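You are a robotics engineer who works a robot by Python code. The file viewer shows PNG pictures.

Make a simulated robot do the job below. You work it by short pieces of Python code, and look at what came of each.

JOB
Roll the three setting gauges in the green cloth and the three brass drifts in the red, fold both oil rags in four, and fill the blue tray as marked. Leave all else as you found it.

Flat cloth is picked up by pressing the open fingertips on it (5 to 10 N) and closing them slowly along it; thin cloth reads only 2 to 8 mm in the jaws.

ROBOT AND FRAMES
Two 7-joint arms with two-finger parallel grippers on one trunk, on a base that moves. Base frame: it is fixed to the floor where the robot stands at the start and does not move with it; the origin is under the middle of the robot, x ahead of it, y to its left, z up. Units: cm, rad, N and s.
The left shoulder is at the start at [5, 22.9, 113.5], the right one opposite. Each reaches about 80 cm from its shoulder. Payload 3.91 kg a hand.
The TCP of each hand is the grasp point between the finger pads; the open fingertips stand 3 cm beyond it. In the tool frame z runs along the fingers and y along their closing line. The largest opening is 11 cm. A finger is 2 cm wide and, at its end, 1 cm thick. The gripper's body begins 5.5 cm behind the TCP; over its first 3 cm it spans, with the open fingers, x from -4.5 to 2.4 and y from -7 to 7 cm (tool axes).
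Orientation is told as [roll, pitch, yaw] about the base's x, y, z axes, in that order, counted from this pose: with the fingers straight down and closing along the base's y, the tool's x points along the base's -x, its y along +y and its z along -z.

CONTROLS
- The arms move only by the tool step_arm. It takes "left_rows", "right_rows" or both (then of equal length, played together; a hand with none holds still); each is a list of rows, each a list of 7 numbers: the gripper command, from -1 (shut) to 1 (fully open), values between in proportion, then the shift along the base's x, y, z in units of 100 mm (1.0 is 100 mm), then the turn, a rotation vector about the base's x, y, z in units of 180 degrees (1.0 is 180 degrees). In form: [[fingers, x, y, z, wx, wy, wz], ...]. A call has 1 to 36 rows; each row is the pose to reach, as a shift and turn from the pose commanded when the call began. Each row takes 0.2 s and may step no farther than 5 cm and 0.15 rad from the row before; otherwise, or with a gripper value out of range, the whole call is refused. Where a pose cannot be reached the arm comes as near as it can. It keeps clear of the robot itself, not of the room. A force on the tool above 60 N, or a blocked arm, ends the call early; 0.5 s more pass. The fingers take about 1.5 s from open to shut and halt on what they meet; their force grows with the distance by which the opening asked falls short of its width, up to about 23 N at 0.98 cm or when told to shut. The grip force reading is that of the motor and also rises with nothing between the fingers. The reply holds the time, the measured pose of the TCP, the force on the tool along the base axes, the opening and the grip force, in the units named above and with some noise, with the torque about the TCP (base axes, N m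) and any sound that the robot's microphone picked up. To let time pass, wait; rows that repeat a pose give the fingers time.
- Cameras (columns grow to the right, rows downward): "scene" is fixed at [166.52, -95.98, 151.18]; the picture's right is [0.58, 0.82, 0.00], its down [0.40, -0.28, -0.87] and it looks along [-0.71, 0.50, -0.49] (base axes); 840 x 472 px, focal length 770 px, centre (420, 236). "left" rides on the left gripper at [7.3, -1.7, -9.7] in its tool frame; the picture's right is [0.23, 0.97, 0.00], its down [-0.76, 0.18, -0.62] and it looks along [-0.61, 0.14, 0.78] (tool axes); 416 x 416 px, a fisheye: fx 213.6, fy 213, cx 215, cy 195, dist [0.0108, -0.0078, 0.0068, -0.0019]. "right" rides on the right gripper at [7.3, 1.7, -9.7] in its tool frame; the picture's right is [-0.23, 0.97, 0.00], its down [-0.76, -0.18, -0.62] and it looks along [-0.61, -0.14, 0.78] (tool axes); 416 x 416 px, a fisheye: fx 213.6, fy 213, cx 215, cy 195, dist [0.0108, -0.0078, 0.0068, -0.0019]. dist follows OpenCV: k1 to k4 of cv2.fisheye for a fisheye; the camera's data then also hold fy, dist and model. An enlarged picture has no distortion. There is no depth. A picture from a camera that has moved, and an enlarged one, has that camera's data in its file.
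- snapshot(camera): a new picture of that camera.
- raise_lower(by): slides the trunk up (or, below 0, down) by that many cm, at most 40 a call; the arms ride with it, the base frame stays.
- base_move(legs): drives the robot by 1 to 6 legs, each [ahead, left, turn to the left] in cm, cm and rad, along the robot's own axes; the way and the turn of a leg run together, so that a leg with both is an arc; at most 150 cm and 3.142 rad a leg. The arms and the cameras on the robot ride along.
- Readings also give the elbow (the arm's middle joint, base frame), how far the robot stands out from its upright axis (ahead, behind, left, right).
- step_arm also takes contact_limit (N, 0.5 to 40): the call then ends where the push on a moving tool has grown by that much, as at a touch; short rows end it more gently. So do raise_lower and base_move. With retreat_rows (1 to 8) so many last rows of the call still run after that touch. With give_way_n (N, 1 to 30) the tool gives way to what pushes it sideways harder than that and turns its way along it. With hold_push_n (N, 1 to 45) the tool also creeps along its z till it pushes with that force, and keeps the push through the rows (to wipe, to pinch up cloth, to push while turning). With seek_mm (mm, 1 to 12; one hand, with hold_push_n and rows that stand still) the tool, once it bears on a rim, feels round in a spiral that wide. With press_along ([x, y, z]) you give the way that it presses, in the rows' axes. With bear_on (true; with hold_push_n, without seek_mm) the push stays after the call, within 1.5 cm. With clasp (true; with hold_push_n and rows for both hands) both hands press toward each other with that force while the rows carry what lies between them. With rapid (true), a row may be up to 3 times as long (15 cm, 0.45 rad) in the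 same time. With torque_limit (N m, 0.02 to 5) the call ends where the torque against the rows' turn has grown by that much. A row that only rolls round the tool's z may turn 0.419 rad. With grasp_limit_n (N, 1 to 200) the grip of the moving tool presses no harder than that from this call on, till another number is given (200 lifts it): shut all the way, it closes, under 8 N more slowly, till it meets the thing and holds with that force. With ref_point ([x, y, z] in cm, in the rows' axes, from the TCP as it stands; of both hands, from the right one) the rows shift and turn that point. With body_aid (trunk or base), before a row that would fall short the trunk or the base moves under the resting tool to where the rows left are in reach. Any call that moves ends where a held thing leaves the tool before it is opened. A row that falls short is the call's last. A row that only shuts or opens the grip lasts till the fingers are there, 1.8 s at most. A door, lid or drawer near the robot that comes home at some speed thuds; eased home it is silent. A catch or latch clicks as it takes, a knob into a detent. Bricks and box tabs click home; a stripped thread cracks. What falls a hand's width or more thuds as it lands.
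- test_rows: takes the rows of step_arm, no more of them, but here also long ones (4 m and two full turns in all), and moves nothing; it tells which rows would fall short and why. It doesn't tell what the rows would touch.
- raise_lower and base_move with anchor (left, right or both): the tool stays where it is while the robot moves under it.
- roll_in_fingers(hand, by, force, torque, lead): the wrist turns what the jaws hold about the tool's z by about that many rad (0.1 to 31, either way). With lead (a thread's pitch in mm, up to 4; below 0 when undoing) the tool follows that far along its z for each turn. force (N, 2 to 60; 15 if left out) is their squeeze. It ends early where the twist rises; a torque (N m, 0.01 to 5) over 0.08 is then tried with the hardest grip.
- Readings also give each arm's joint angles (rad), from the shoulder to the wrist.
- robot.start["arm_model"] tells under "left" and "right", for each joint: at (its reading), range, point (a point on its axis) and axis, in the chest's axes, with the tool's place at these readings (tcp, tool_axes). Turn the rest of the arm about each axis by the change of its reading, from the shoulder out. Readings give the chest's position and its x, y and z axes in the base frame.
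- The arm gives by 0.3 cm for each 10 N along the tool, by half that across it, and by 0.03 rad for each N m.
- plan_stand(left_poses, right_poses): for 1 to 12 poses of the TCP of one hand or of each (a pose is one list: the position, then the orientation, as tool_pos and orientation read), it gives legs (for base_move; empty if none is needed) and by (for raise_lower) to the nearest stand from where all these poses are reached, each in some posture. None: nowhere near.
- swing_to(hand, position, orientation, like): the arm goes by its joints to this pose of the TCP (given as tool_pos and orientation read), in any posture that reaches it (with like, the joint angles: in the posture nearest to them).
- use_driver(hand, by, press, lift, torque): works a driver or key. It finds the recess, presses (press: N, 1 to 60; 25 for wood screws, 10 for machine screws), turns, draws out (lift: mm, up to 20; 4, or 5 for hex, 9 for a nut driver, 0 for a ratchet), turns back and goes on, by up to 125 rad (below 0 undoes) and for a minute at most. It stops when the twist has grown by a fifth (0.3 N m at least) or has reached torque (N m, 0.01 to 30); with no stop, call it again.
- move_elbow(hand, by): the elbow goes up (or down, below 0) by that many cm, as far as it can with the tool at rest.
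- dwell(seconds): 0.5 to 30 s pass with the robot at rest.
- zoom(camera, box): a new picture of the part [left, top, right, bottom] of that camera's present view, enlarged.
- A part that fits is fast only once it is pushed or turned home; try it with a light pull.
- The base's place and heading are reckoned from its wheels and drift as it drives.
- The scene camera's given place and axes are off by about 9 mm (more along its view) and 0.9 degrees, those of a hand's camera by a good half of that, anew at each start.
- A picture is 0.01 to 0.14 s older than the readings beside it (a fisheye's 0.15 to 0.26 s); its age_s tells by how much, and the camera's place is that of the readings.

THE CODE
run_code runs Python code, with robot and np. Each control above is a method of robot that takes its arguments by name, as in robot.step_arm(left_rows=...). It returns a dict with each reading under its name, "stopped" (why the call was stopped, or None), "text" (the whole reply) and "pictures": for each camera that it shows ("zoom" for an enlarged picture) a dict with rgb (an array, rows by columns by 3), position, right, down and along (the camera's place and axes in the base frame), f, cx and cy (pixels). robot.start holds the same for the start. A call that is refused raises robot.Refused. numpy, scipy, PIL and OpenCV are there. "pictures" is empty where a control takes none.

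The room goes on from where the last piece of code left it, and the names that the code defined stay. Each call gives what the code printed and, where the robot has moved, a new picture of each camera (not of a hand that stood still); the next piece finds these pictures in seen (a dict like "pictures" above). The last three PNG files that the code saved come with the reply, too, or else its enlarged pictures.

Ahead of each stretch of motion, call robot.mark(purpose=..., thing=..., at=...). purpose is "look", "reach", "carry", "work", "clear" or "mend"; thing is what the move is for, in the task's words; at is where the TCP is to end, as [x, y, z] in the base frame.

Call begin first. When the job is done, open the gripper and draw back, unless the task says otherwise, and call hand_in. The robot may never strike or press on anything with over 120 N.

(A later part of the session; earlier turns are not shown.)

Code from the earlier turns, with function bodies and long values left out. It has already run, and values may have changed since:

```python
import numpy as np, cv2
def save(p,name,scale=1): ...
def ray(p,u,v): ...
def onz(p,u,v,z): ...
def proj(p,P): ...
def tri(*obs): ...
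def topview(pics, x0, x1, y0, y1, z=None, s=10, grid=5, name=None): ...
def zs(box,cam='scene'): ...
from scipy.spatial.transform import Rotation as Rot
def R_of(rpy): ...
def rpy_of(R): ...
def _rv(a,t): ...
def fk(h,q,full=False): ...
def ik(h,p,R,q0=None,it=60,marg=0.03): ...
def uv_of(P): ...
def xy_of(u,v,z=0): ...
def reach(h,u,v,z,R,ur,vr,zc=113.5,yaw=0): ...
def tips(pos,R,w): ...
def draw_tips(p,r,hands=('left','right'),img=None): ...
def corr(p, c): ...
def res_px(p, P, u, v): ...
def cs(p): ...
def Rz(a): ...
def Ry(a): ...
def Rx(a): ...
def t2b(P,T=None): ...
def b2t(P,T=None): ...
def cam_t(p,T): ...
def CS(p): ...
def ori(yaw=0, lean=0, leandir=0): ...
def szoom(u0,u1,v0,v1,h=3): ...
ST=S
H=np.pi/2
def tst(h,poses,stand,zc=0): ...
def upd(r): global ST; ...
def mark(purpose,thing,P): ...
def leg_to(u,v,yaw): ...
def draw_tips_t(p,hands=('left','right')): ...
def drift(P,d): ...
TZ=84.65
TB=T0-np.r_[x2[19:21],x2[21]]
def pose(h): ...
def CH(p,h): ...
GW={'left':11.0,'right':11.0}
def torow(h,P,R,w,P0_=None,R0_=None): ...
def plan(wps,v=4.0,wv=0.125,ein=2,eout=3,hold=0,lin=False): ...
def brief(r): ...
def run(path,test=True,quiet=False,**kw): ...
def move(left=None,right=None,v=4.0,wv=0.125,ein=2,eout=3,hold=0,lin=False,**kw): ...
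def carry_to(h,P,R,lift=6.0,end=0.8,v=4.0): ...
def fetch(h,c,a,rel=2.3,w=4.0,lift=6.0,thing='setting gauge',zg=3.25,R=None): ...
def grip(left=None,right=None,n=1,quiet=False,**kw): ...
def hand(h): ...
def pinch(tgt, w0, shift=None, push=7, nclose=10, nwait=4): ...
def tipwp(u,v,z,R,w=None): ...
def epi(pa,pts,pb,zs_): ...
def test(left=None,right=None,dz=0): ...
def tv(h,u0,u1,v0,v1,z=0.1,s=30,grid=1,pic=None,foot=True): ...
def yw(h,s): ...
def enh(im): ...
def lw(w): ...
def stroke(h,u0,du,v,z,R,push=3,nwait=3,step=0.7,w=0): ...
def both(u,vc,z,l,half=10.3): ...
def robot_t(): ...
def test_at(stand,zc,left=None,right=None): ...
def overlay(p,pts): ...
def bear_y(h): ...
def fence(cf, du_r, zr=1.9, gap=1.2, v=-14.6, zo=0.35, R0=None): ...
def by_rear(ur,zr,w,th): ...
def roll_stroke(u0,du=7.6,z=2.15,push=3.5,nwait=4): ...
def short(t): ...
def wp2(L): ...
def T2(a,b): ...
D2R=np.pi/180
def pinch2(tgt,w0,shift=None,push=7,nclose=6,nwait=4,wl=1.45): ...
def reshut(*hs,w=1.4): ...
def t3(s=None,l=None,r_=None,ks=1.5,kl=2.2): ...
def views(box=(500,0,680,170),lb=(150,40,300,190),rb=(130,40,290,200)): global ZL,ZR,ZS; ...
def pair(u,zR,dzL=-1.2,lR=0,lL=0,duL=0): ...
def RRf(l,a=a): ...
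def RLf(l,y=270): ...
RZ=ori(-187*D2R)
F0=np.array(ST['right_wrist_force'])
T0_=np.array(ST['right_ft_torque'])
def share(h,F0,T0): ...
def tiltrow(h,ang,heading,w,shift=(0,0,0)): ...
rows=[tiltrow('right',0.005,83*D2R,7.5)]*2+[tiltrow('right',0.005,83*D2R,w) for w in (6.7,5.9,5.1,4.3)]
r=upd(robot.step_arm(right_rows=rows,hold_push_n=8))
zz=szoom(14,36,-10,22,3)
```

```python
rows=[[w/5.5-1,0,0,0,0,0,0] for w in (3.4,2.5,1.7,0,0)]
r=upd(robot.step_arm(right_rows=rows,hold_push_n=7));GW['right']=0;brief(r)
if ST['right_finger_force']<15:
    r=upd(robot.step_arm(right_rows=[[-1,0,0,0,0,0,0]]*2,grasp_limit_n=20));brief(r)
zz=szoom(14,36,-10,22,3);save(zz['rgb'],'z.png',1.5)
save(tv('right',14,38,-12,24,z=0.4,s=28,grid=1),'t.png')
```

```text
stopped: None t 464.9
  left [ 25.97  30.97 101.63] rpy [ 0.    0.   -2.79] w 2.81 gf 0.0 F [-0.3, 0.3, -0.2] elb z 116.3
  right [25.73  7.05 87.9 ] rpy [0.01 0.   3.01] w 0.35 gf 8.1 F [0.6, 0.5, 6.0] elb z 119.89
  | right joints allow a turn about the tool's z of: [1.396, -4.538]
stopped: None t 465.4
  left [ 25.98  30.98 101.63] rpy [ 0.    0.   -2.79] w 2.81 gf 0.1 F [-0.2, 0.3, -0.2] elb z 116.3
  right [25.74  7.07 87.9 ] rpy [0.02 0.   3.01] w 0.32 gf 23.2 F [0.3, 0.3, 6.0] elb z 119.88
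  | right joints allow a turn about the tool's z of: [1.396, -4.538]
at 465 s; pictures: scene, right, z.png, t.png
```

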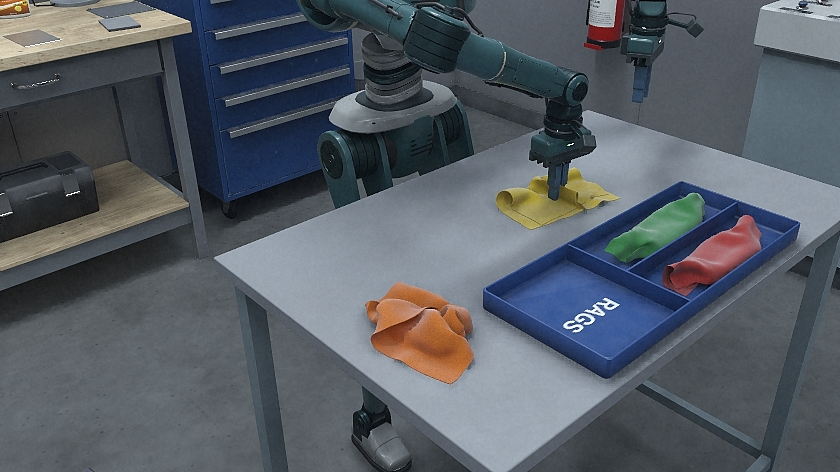

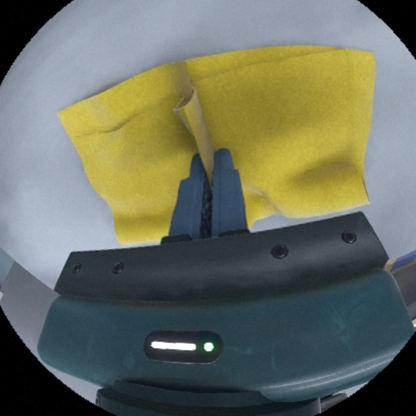

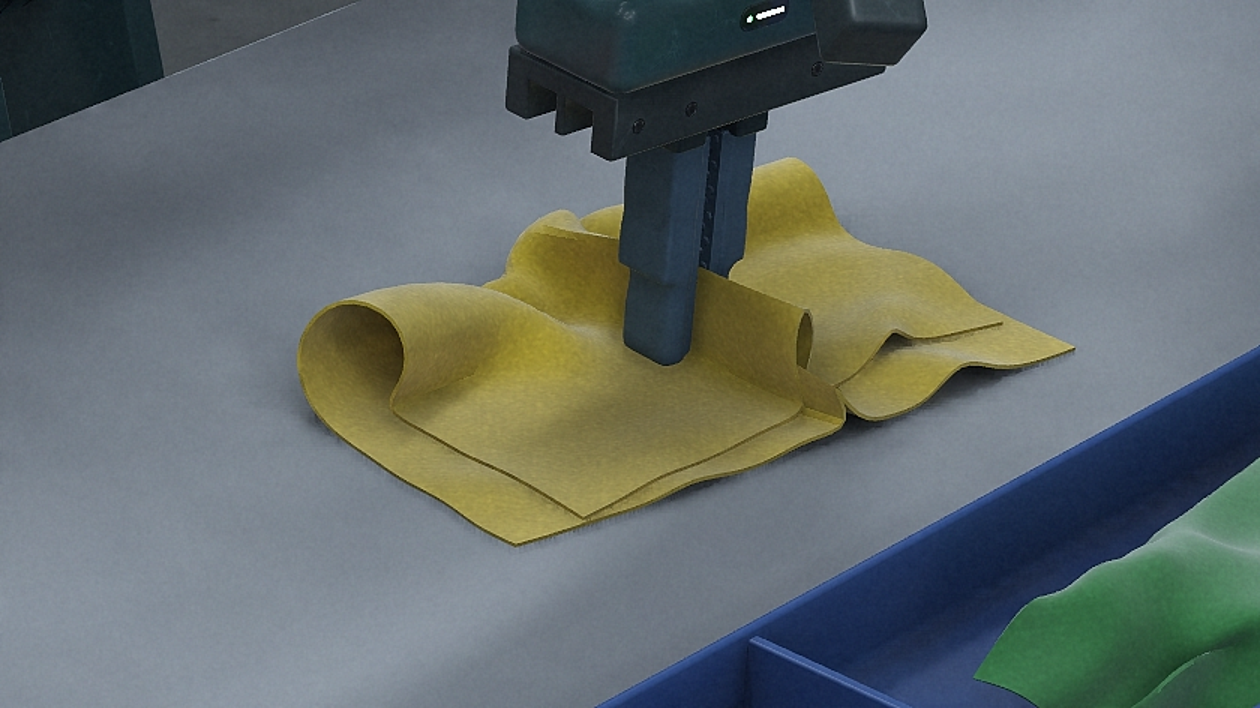

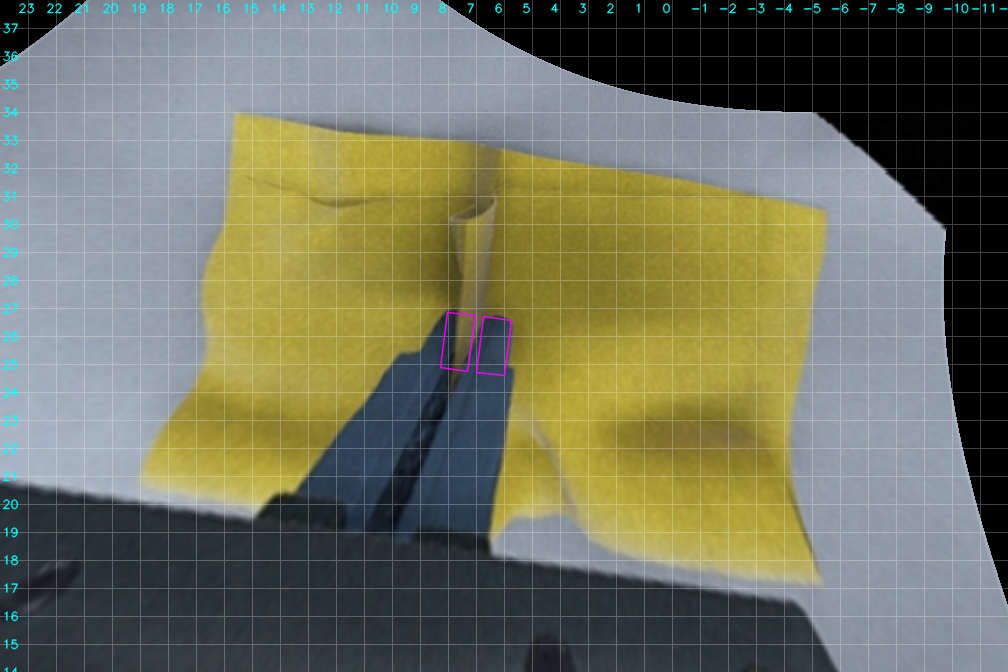

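```python
mark('work','yellow oil rag: lift by the fold line',tipwp(25.7,7.0,12,RZ)[0])
r=move(right=[tipwp(25.72,7.05,3.3,RZ,0)],v=0.8,hold=1)
zz=szoom(14,36,-10,22,3);save(zz['rgb'],'z.png',1.5)
zl=CH(zs([230,90,400,260],'left'),'left');save(zl['rgb'],'l.png',2.2)
```

```text
stopped: None t 467.1
  left [ 26.    30.98 101.62] rpy [ 0.    0.   -2.79] w 2.81 gf 0.0 F [-0.1, 0.1, -0.1] elb z 116.3
  right [25.67  6.93 90.59] rpy [ 0.   -0.    3.03] w 0.32 gf 22.9 F [0.1, 0.7, -0.5] elb z 121.39
  | right joints allow a turn about the tool's z of: [1.396, -4.538]
at 467 s; pictures: scene, right, z.png, l.png
```

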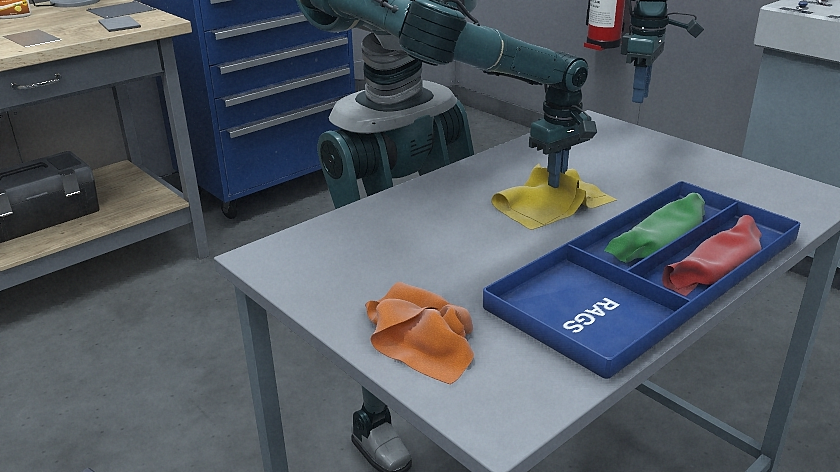

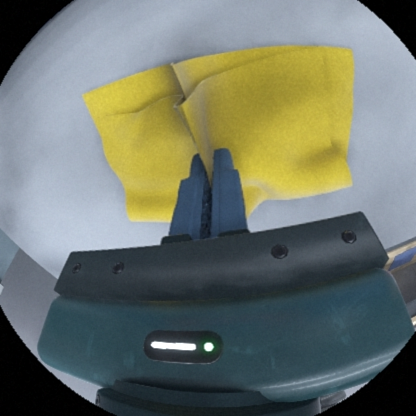

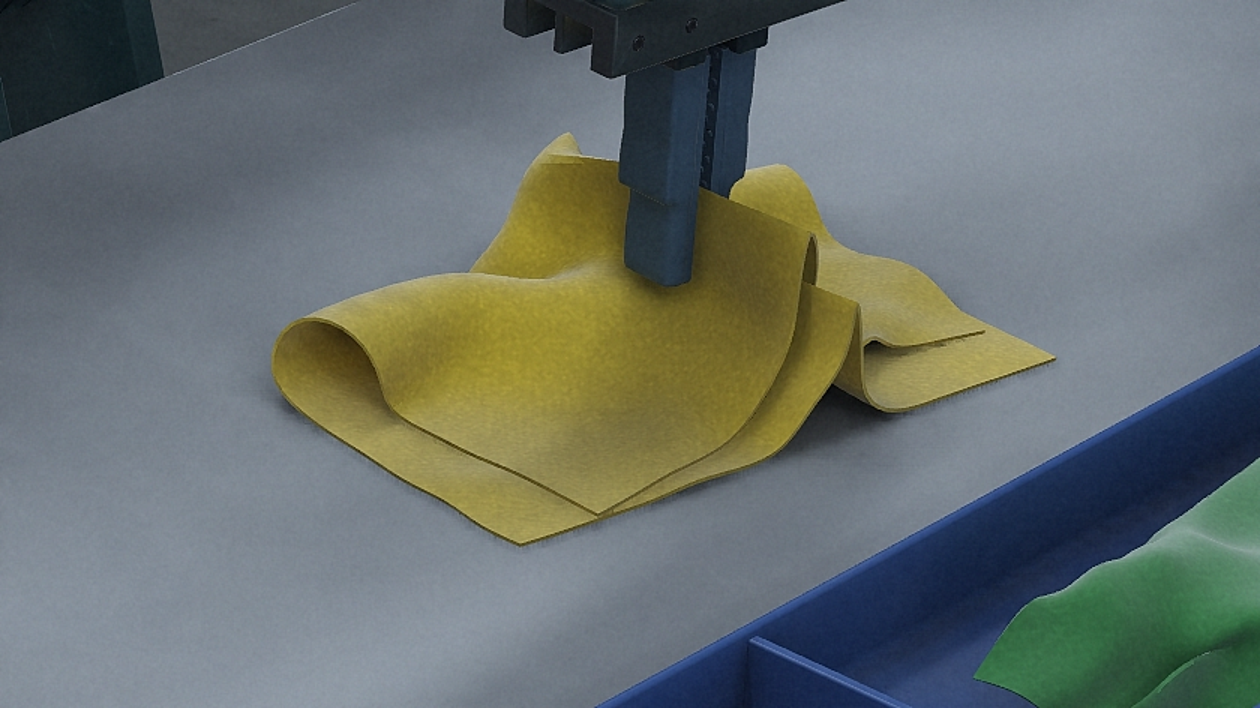

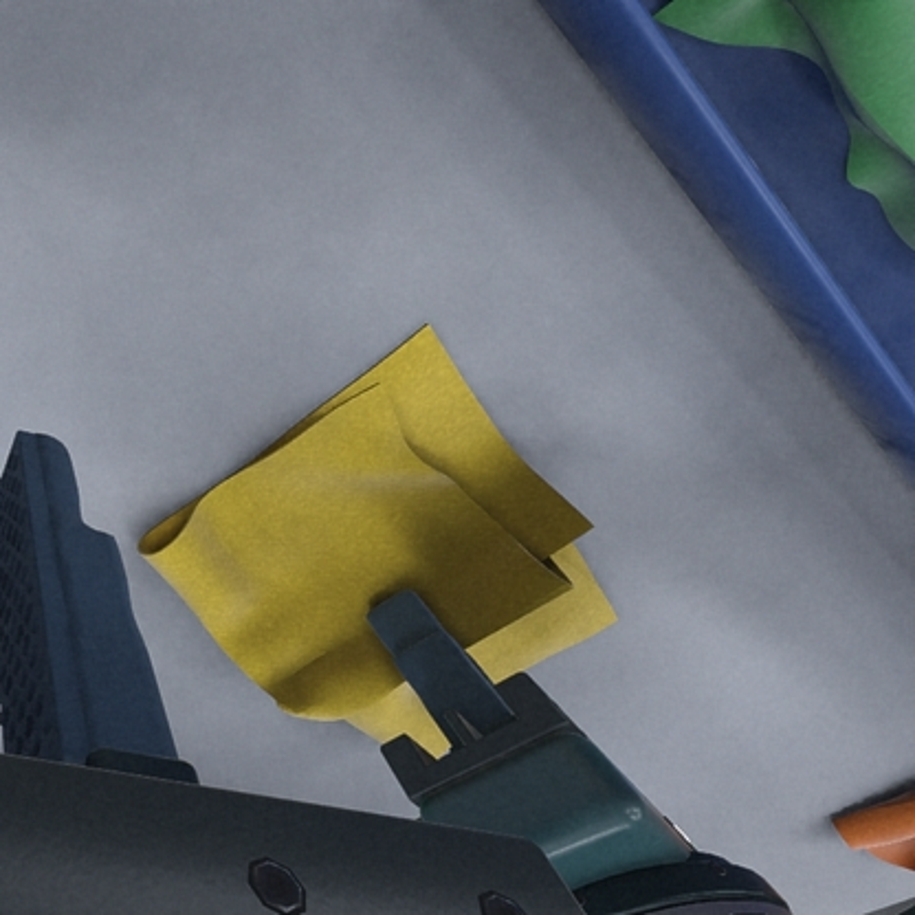

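```python
mark('carry','yellow oil rag, folded in four',tipwp(30,0,17,ori(-130*D2R))[0])
r=move(right=[tipwp(25.9,6.8,10,ori(-183*D2R),0),tipwp(28,3,17,ori(-160*D2R),0)],v=1.6,hold=2)
zz=szoom(18,38,-8,14,18);save(zz['rgb'],'z.png',1.5)
zl=CH(zs([230,90,416,290],'left'),'left');save(zl['rgb'],'l.png',2.2)
zr=CH(zs([110,50,310,250],'right'),'right');save(zr['rgb'],'r.png',2.2)
```

```text
stopped: None t 470.2
  left [ 26.    30.98 101.61] rpy [ 0.    0.   -2.79] w 2.81 gf 0.0 F [0.0, 0.2, -0.1] elb z 116.3
  right [ 27.99   3.01 104.61] rpy [-0.01 -0.   -2.8 ] w 0.32 gf 22.8 F [0.1, 0.4, -0.5] elb z 128.39
  | right joints allow a turn about the tool's z of: [2.443, -4.014]
at 471 s; pictures: scene, right, z.png, l.png, r.png
```

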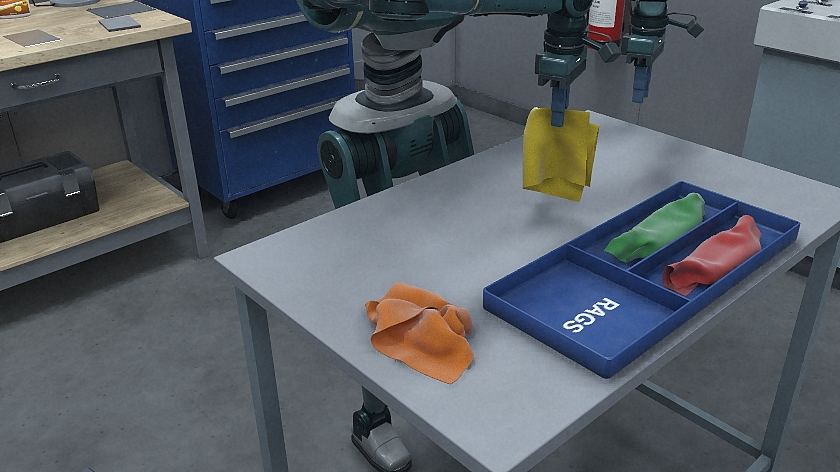

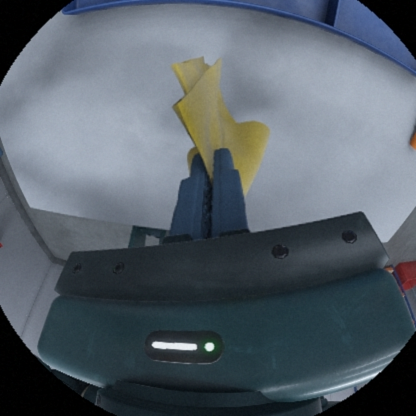

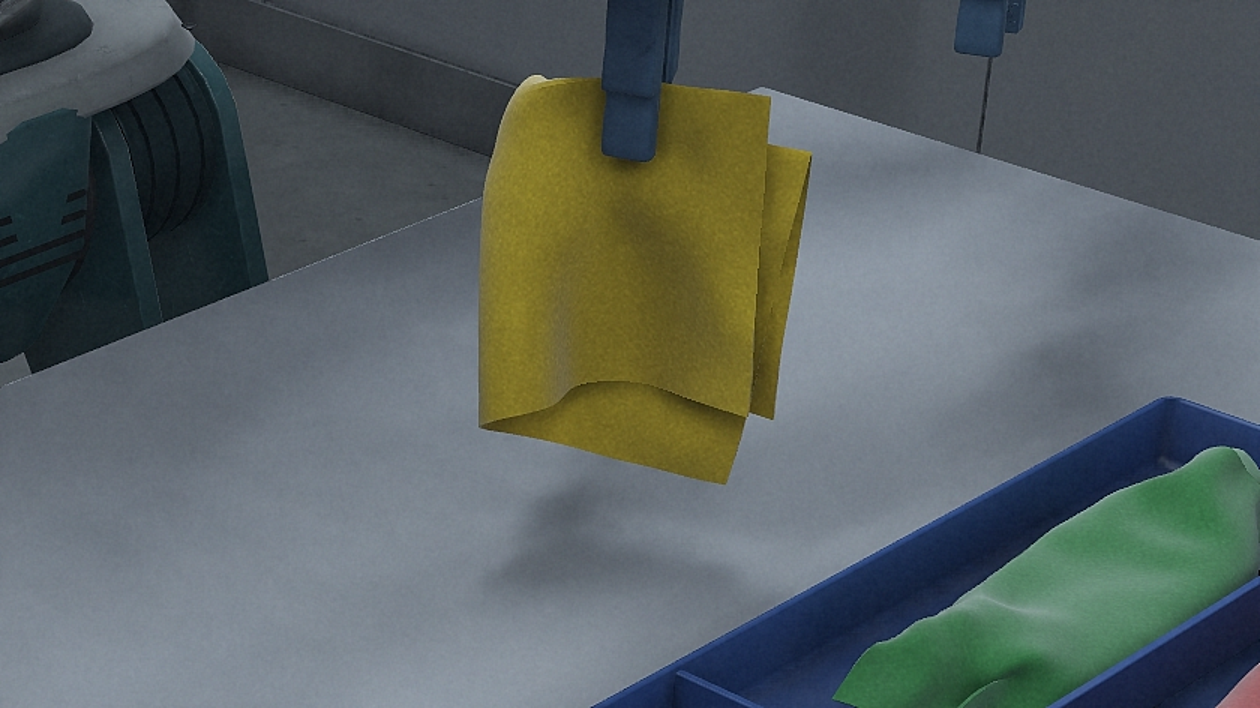

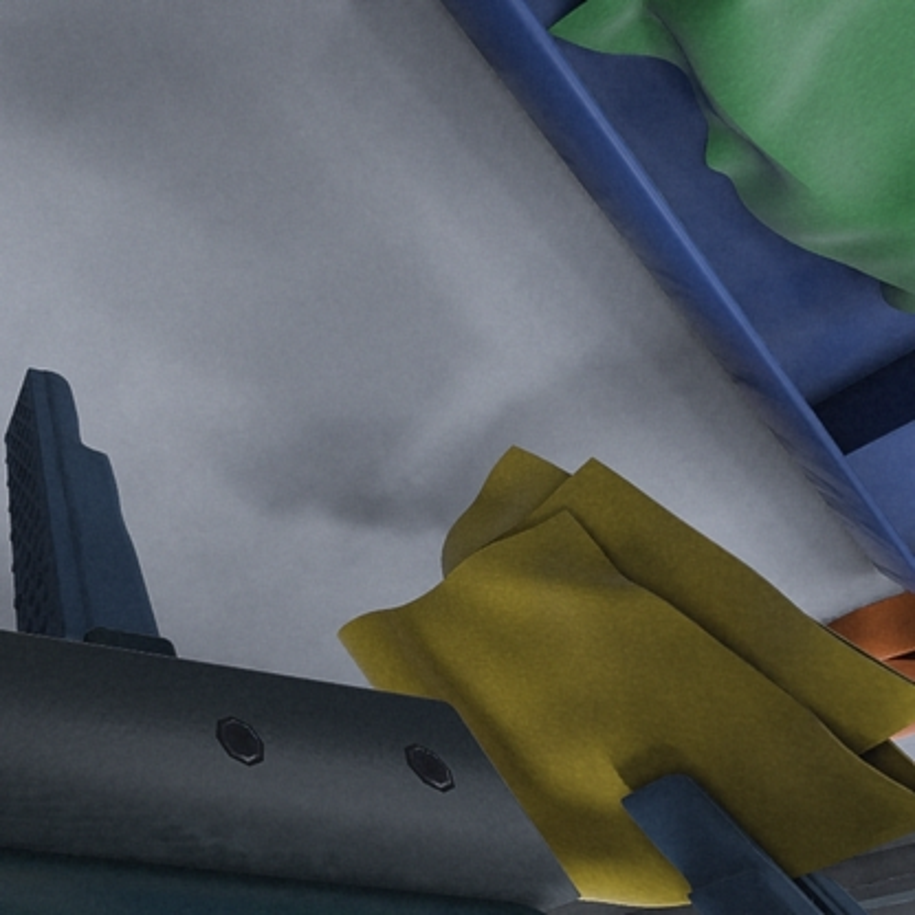

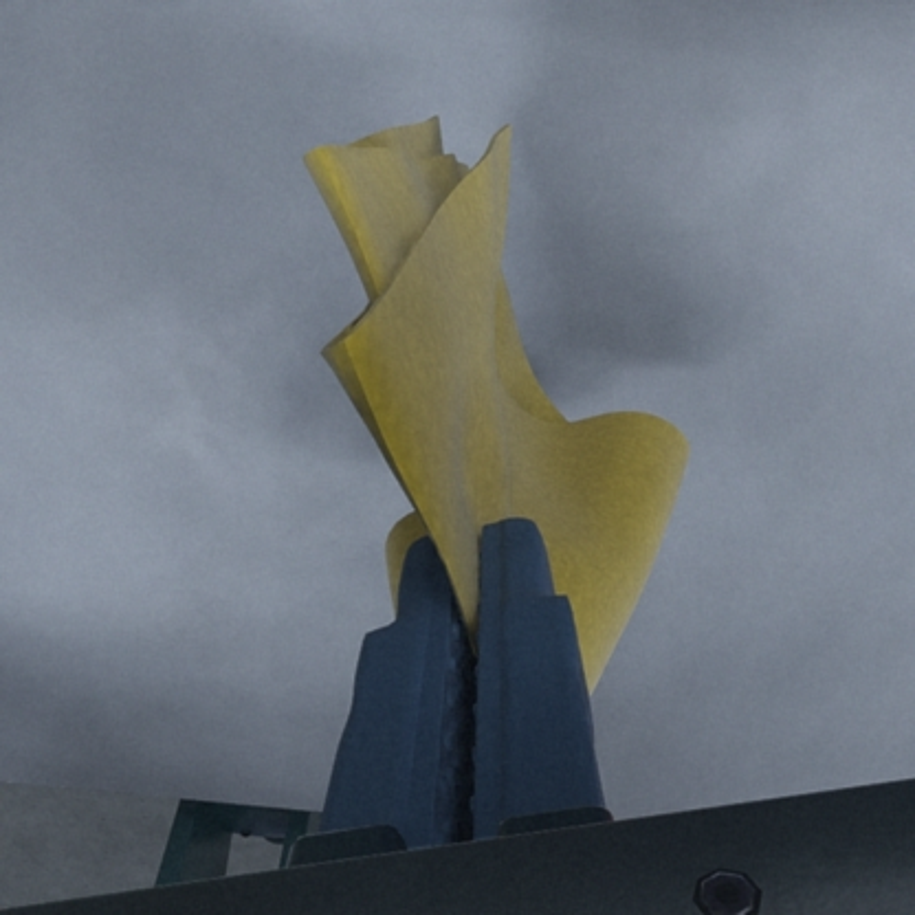

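```python
ZS,ZL,ZR=zz,zl,zr
for nm,s,l,r_ in [('E3',(726,484),(513,447),None),('E1',(774,418),(592,458),(437,117)),('E2',(747,417),None,(508,125)),('outer fold end',(769,96),None,(322,352)),('inner fold end',(811,153),None,(306,157))]:
    print(nm,t3(s,l,r_))
o,d=ray(ZL,566/2.2,510/2.2)
for z_ in (6.5,7,7.5,8,8.5): print(o+d*(TZ+z_-o[2])/d[2]-[0,0,TZ])
print(pose('right'))
```

```text
E3 (array([32.63,  4.88,  3.1 ]), [0.08, 0.08])
E1 (array([34.25,  5.33,  6.27]), [0.27, 0.32, 0.32])
E2 (array([34.51,  3.31,  7.32]), [0.02, 0.02])
outer fold end (array([32.5 ,  5.46, 19.84]), [0.04, 0.04])
inner fold end (array([34.3 ,  6.01, 17.82]), [0.07, 0.07])
[32.04  3.94  6.5 ]
[32.04  4.72  7.  ]
[32.04  5.5   7.5 ]
[32.04  6.27  8.  ]
[32.04  7.05  8.5 ]
(array([ 27.99,   3.01, 104.61]), array([[ 0.94,  0.34, -0.01],
       [ 0.34, -0.94,  0.01],
       [-0.  , -0.01, -1.  ]]))
at 471 s; pictures: none, as the robot has not moved
```

```python
RLh=ori(H,1.35,H)
mark('mend','yellow oil rag: take the loose corner to refold it',tipwp(29.8,5.5,22.7,RLh)[0])
L=[tipwp(28,26,19,ori(150*D2R,0.55,H),2.8),tipwp(29.8,14,23.5,RLh,2.6)]
Rr=[tipwp(29,2.3,28,ori(-122*D2R),0),tipwp(30,2,36,ori(-H),0)]
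print(short(test(L,Rr)))
r=move(left=L,right=Rr,v=2.0,wv=0.11,eout=4,hold=3)
views(box=(500,0,680,150),lb=(130,20,300,190),rb=(120,20,300,200))
```

```text
OK
stopped: None t 476.4
  left [ 29.83  16.91 108.78] rpy [-0.01  1.35  1.56] w 2.51 gf 0.1 F [-0.2, 0.2, 0.0] elb z 107.1
  right [ 29.97   1.93 123.66] rpy [ 0.    0.   -1.57] w 0.32 gf 22.8 F [0.2, 0.3, -0.5] elb z 135.29
  | left joints allow a turn about the tool's z of: [1.92, -5.236]
  | right joints allow a turn about the tool's z of: [3.84, -2.618]
at 477 s; pictures: scene, right, left, z.png, l.png, r.png
```

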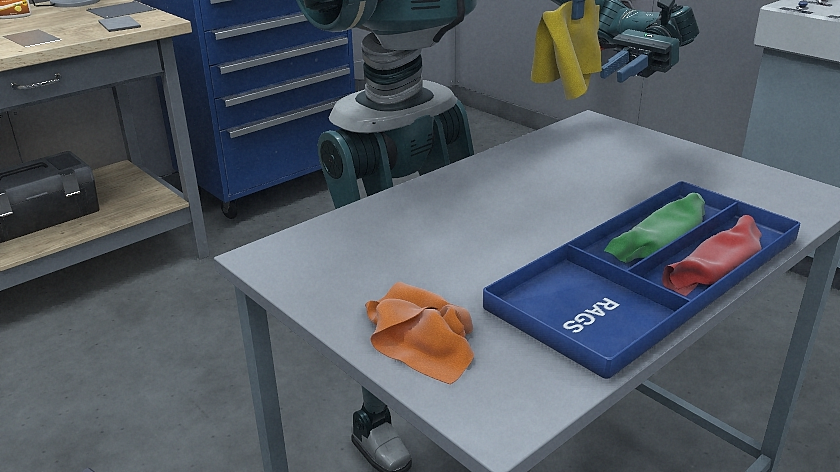

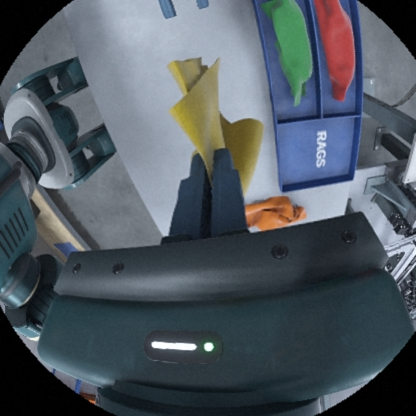

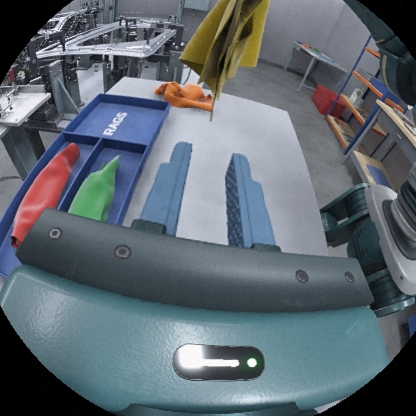

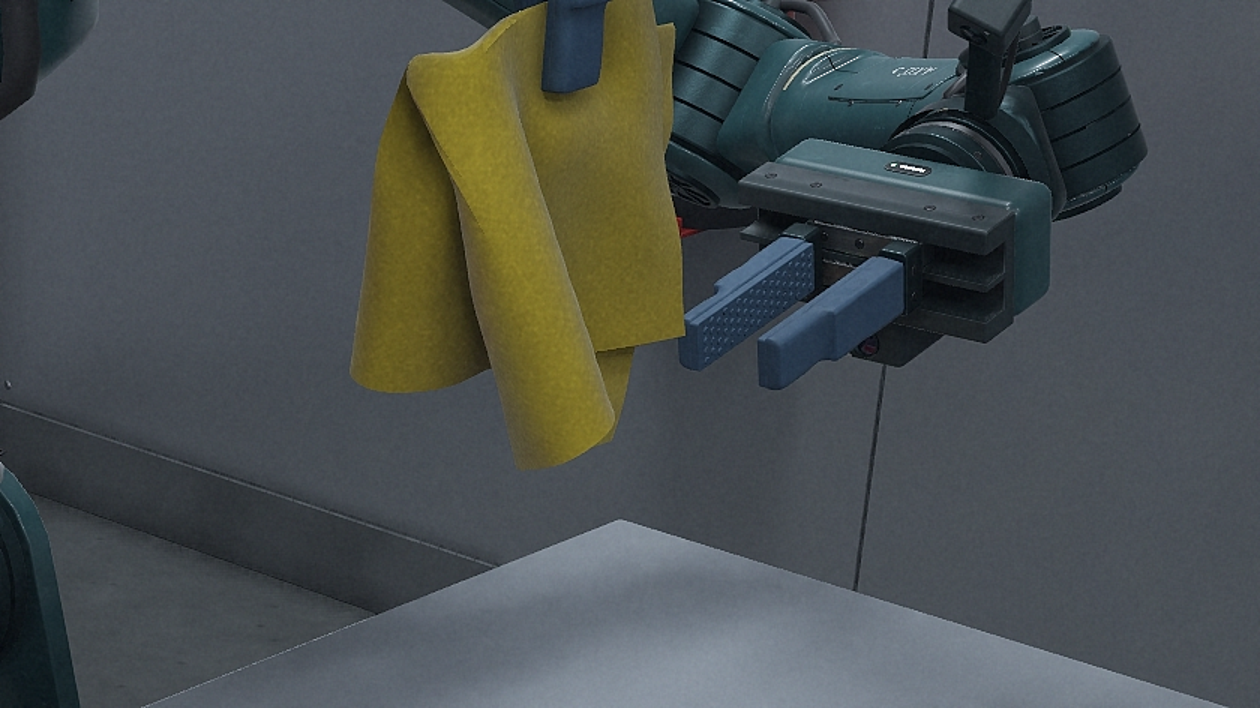

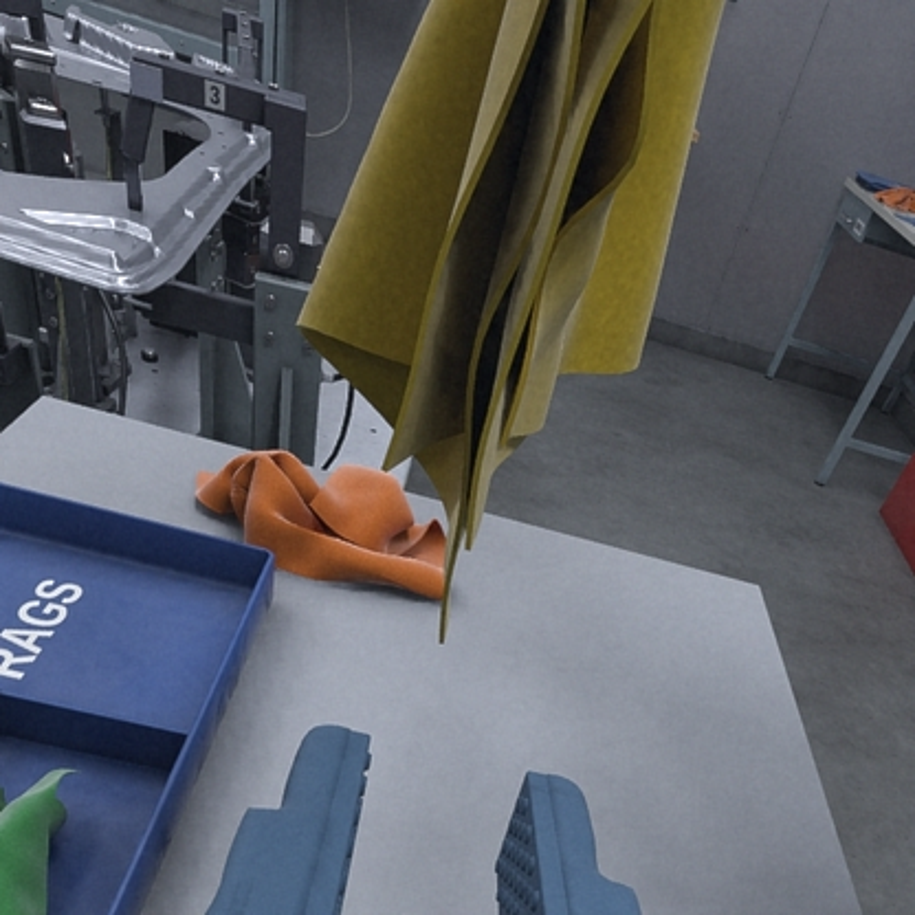

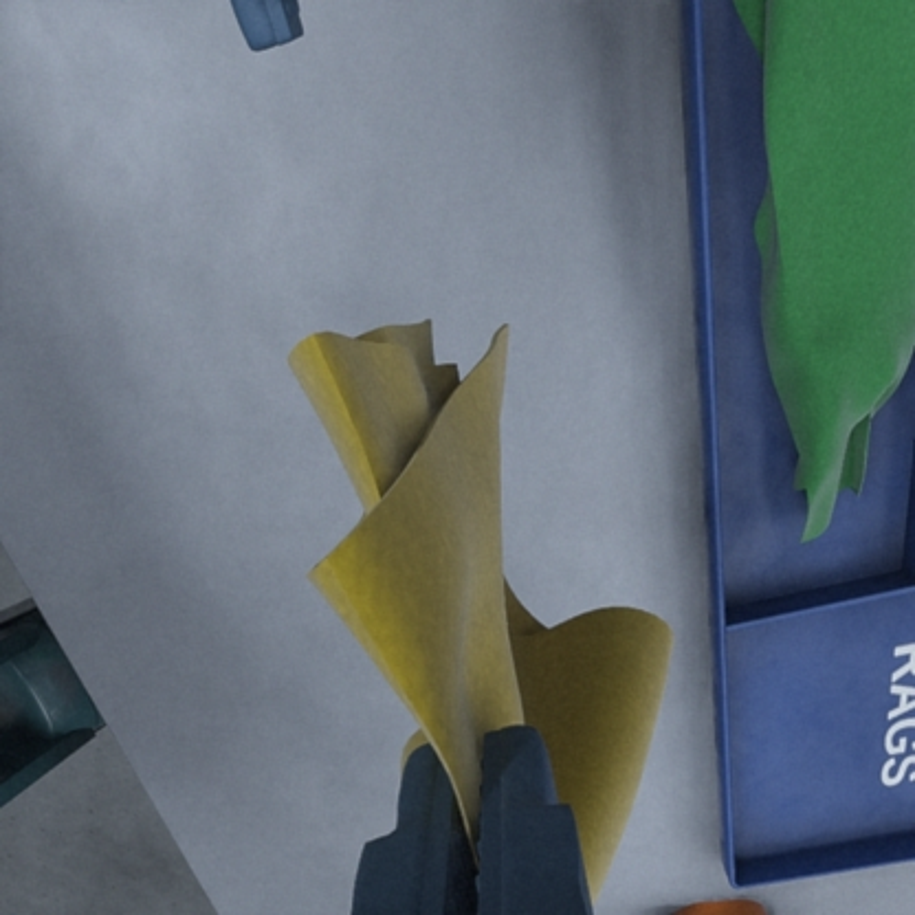

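```python
print('E3',t3((612,441),(442,643),(456,364)),t3(None,(442,643),(456,364)))
print('E1',t3(None,(468,549),(430,320)))
print('E2',t3((685,336),(385,470),(507,324)),t3(None,(385,470),(507,324)))
save(draw_tips_t(ZS,('left','right')),'z.png',1.5);save(draw_tips_t(ZR,('left',)),'r.png',2.2);save(draw_tips_t(ZL,('left',)),'l.png',2.2)
```

```text
E3 (array([30.14,  7.48, 22.21]), [0.17, 0.23, 0.25]) (array([30.17,  7.68, 22.54]), [0.16, 0.16])
E1 (array([30.06,  8.81, 25.34]), [0.04, 0.04])
E2 (array([31.92,  8.41, 26.18]), [0.13, 0.09, 0.08]) (array([31.87,  8.33, 26.13]), [0.03, 0.03])
at 477 s; pictures: z.png, r.png, l.png
```

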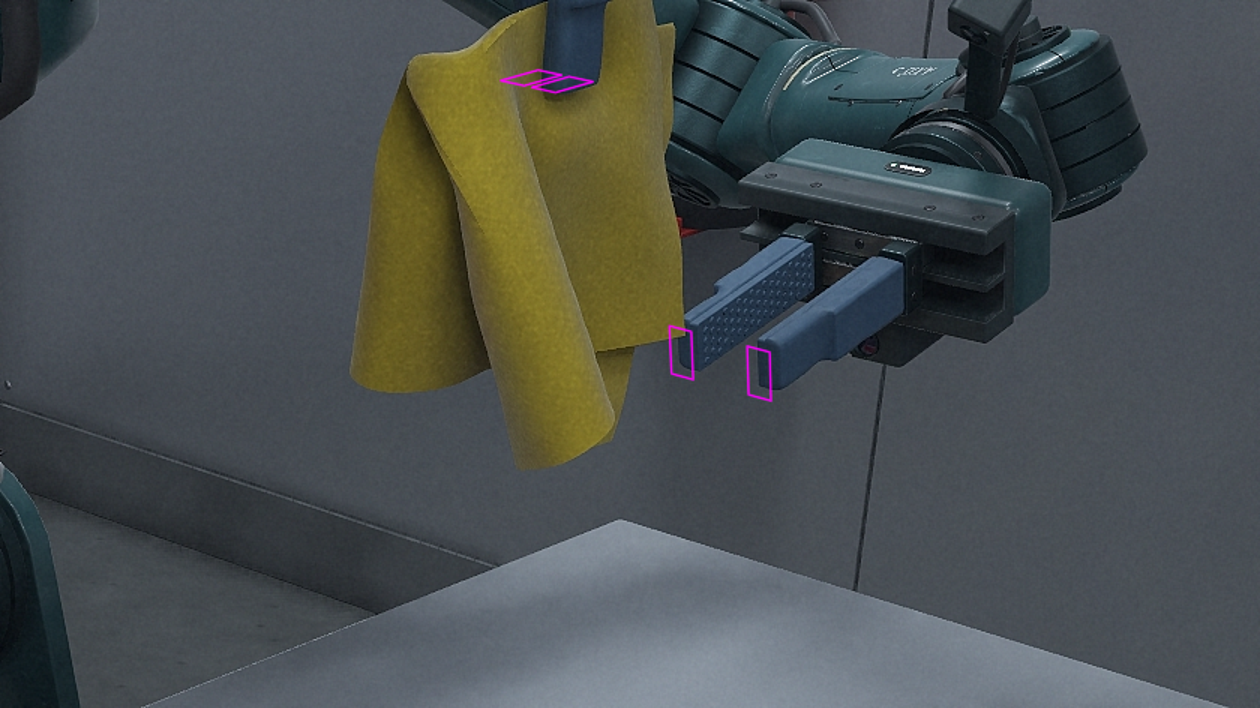

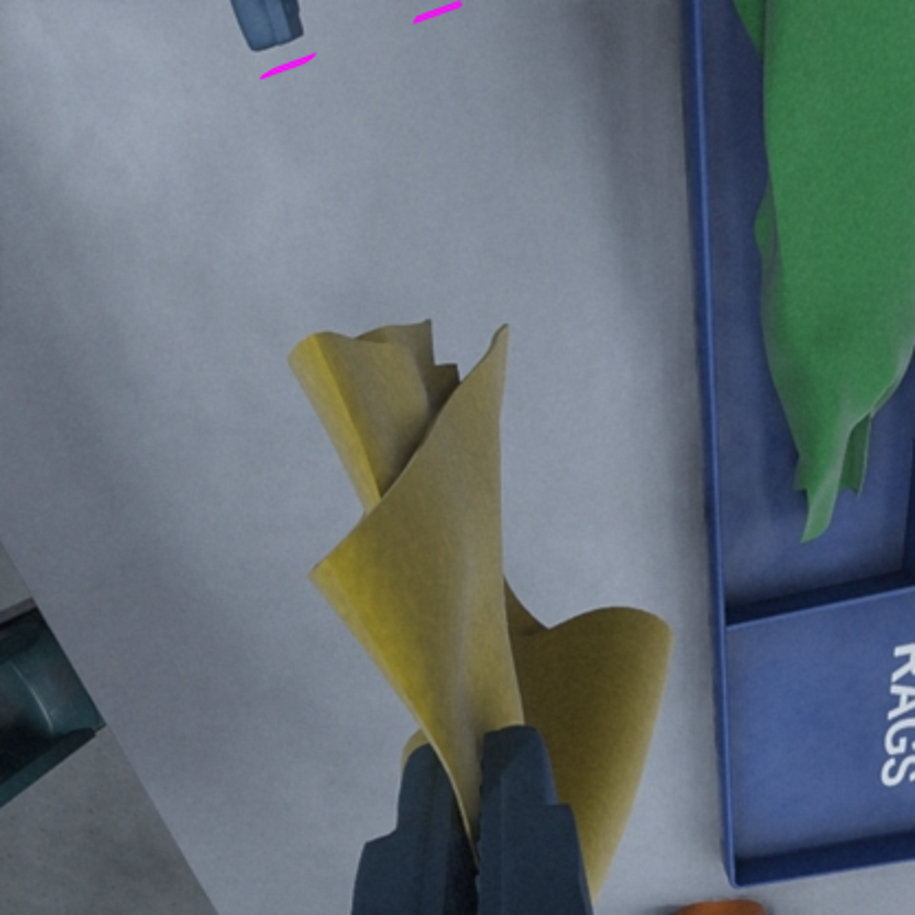

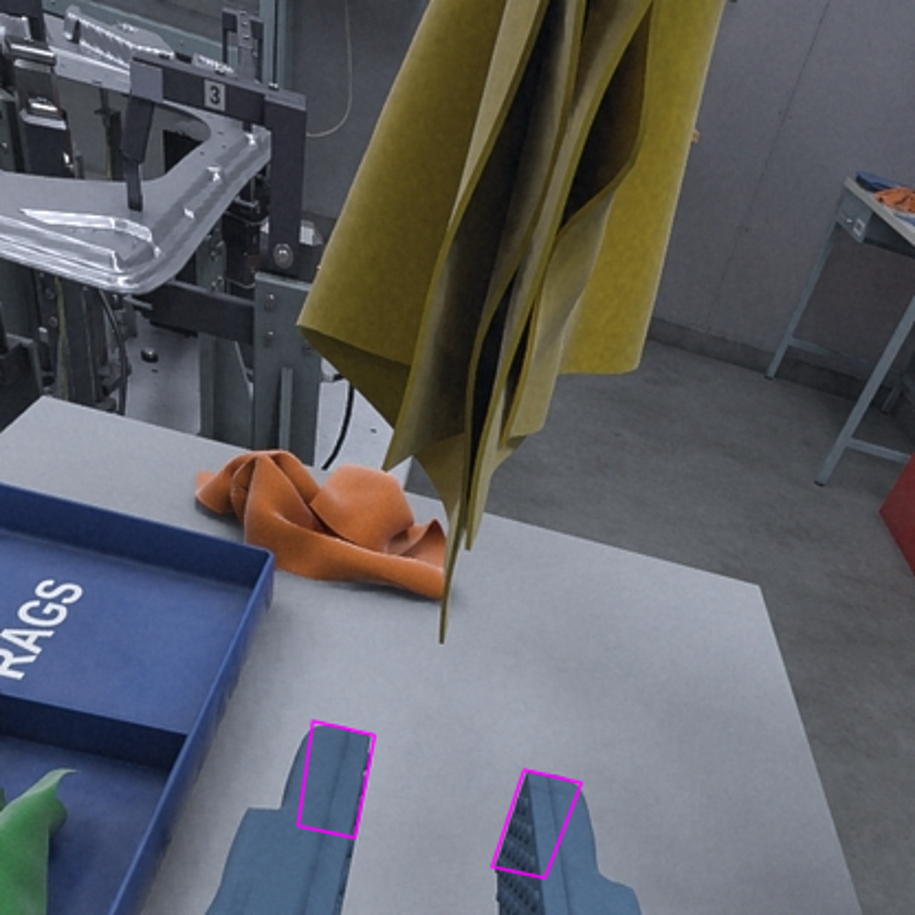

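```python
RLh=ori(H,1.5,H)
T=np.array([30.15,5.35,23.0])
r=move(left=[tipwp(30.1,10,23.1,RLh,2.4),tipwp(*T,RLh,2.2)],v=[1.8,1.0],hold=1)
views(box=(530,40,640,120),lb=(150,80,280,210),rb=(150,20,270,140))
```

```text
stopped: None t 479.0
  left [ 30.13   8.36 107.82] rpy [0.04 1.5  1.61] w 2.19 gf 0.1 F [0.0, -0.5, 0.4] elb z 103.11
  right [ 29.97   1.93 123.65] rpy [ 0.    0.   -1.57] w 0.32 gf 23.3 F [0.1, 0.2, -0.6] elb z 135.29
  | left joints allow a turn about the tool's z of: [1.92, -5.585]
at 479 s; pictures: scene, left, z.png, l.png, r.png
```

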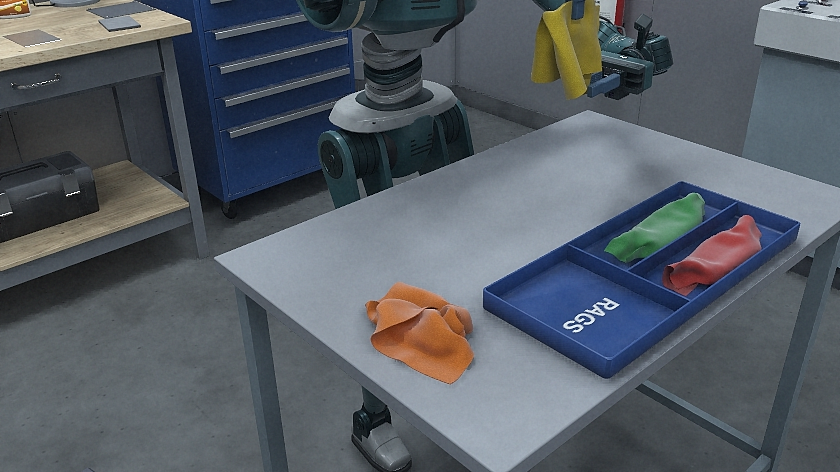

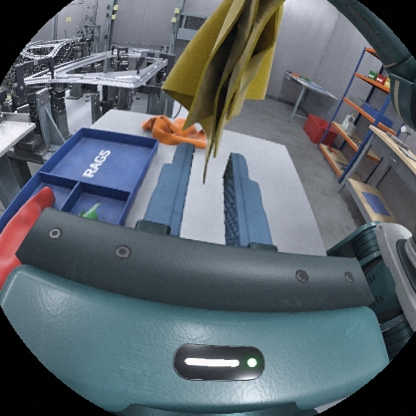

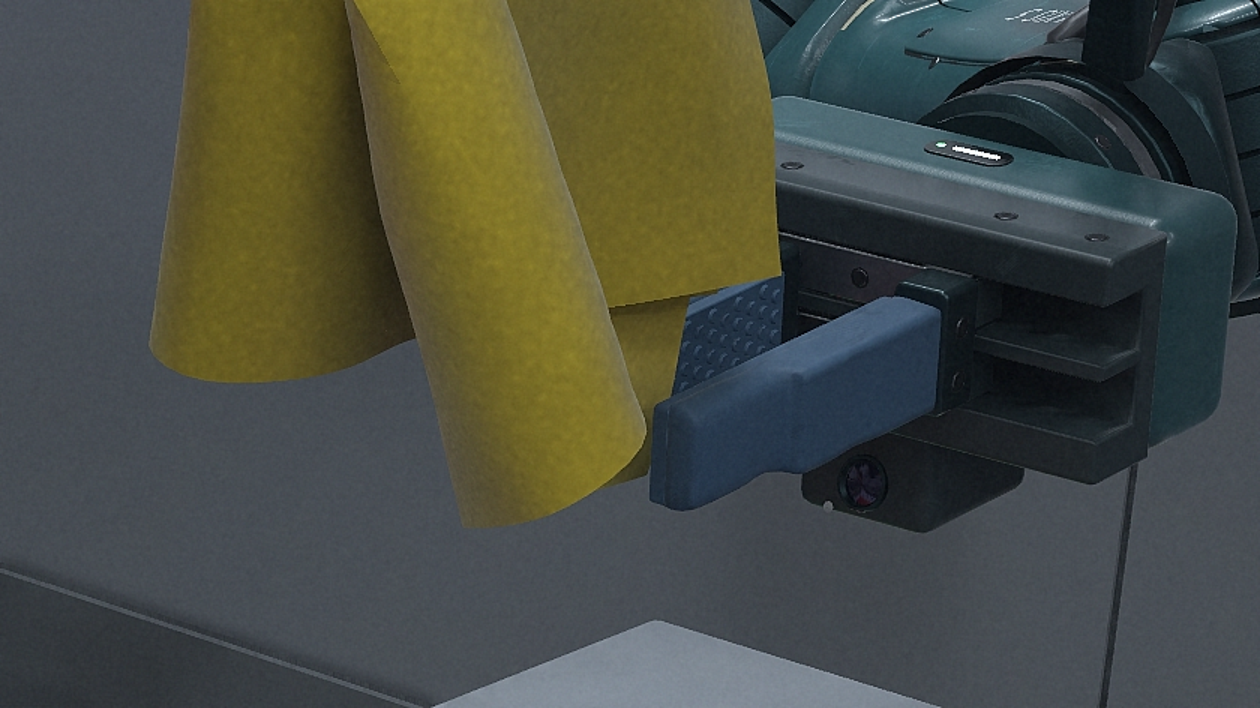

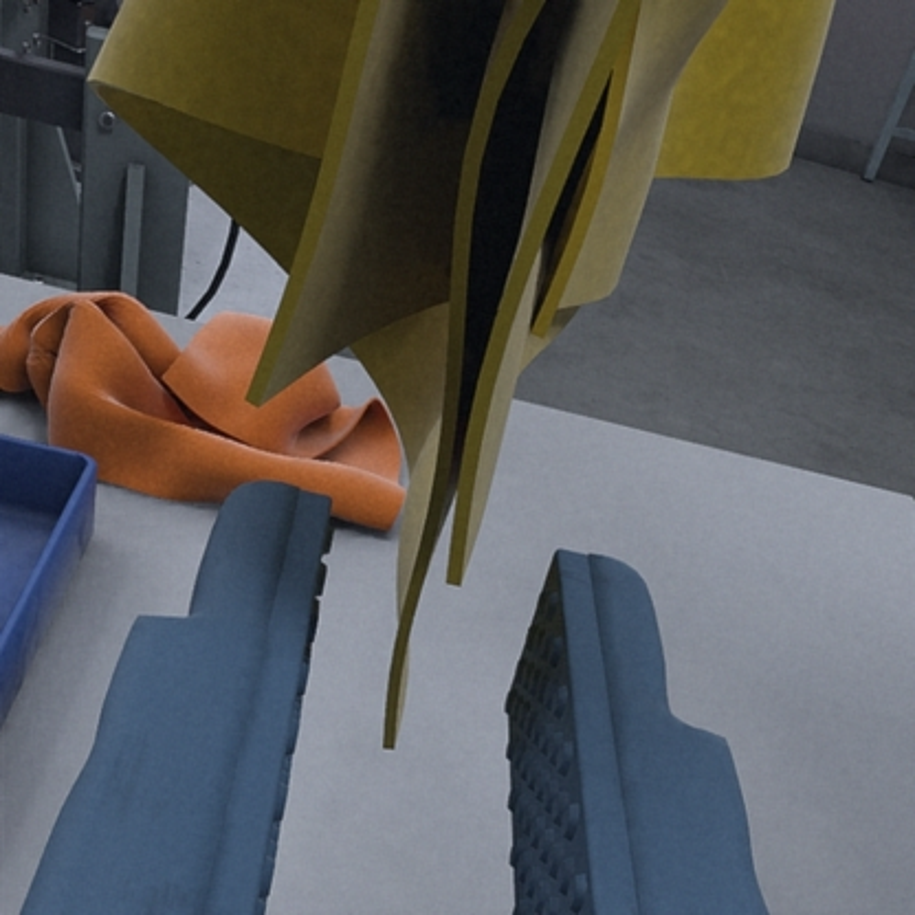

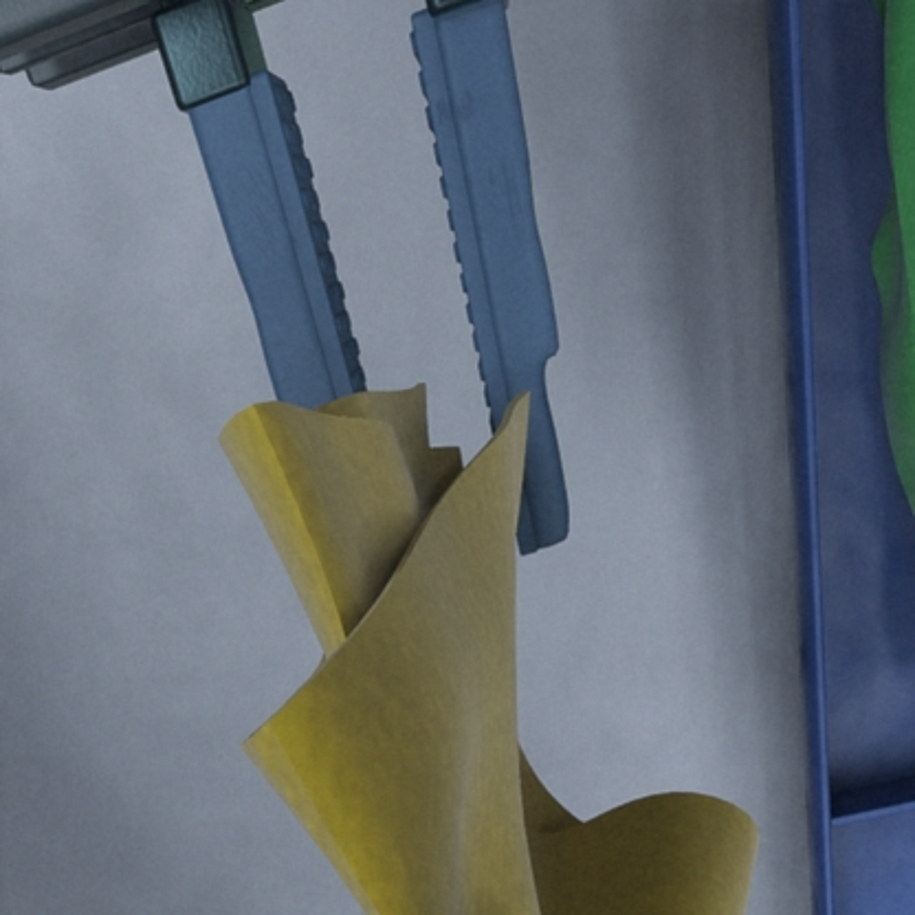

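```python
rows=[torow('left',*tipwp(30.25,5.15,23.0,RLh,2.2))]+[torow('left',*tipwp(30.25,5.15,23.0,RLh,0))]*2
r=upd(robot.step_arm(left_rows=rows));GW['left']=0;brief(r)
assert 0.1<ST['left_grip_width']<0.25 and ST['left_finger_force']>15
mark('mend','yellow oil rag: hang it by one corner',tipwp(30,14,39,ori(H,0.35,H))[0])
r=move(left=[tipwp(30.1,10.5,27.5,ori(H,1.25,H),0),tipwp(30,13,35,ori(H,0.9,H),0)],v=1.8,quiet=True)
print(ST['left_wrist_force'],ST['right_wrist_force'])
r=grip(right=3.0,quiet=True)
L=[tipwp(30,13.3,36,ori(H,0.8,H),0),tipwp(30,14,38,ori(H,0.55,H),0),tipwp(30,14,38.5,ori(H,0.35,H),0)]
Rr=[tipwp(30,-1,39,ori(-H,0.1,-H),3),tipwp(29,-10,35,ori(-H,0.5,-H),3),tipwp(28,-14,25,ori(-H,1.05,-H),3)]
r=move(left=L,right=Rr,v=2.2,hold=5)
views(box=(480,0,700,200),lb=(100,20,330,250),rb=(100,0,300,200))
```

```text
stopped: None t 480.3
  left [ 30.28   8.11 107.87] rpy [-0.02  1.5   1.55] w 0.19 gf 22.6 F [-0.4, -0.6, 0.3] elb z 103.21
  right [ 29.97   1.93 123.65] rpy [ 0.    0.   -1.57] w 0.32 gf 22.7 F [0.2, 0.4, -0.6] elb z 135.29
  | left joints allow a turn about the tool's z of: [1.92, -5.585]
[-0.2, -0.6, 0.1] [0.2, 0.9, -0.3]
stopped: None t 489.4
  left [ 30.04  14.97 125.99] rpy [0.   0.35 1.57] w 0.19 gf 23.6 F [0.1, 0.1, 0.1] elb z 128.01
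  right [ 28.07 -16.56 111.17] rpy [ 0.    1.04 -1.57] w 3.02 gf 0.1 F [-0.2, -0.1, 0.0] elb z 120.6
  | left joints allow a turn about the tool's z of: [2.618, -3.491]
  | right joints allow a turn about the tool's z of: [4.363, -1.745]
at 492 s; pictures: scene, right, left, z.png, l.png, r.png
```

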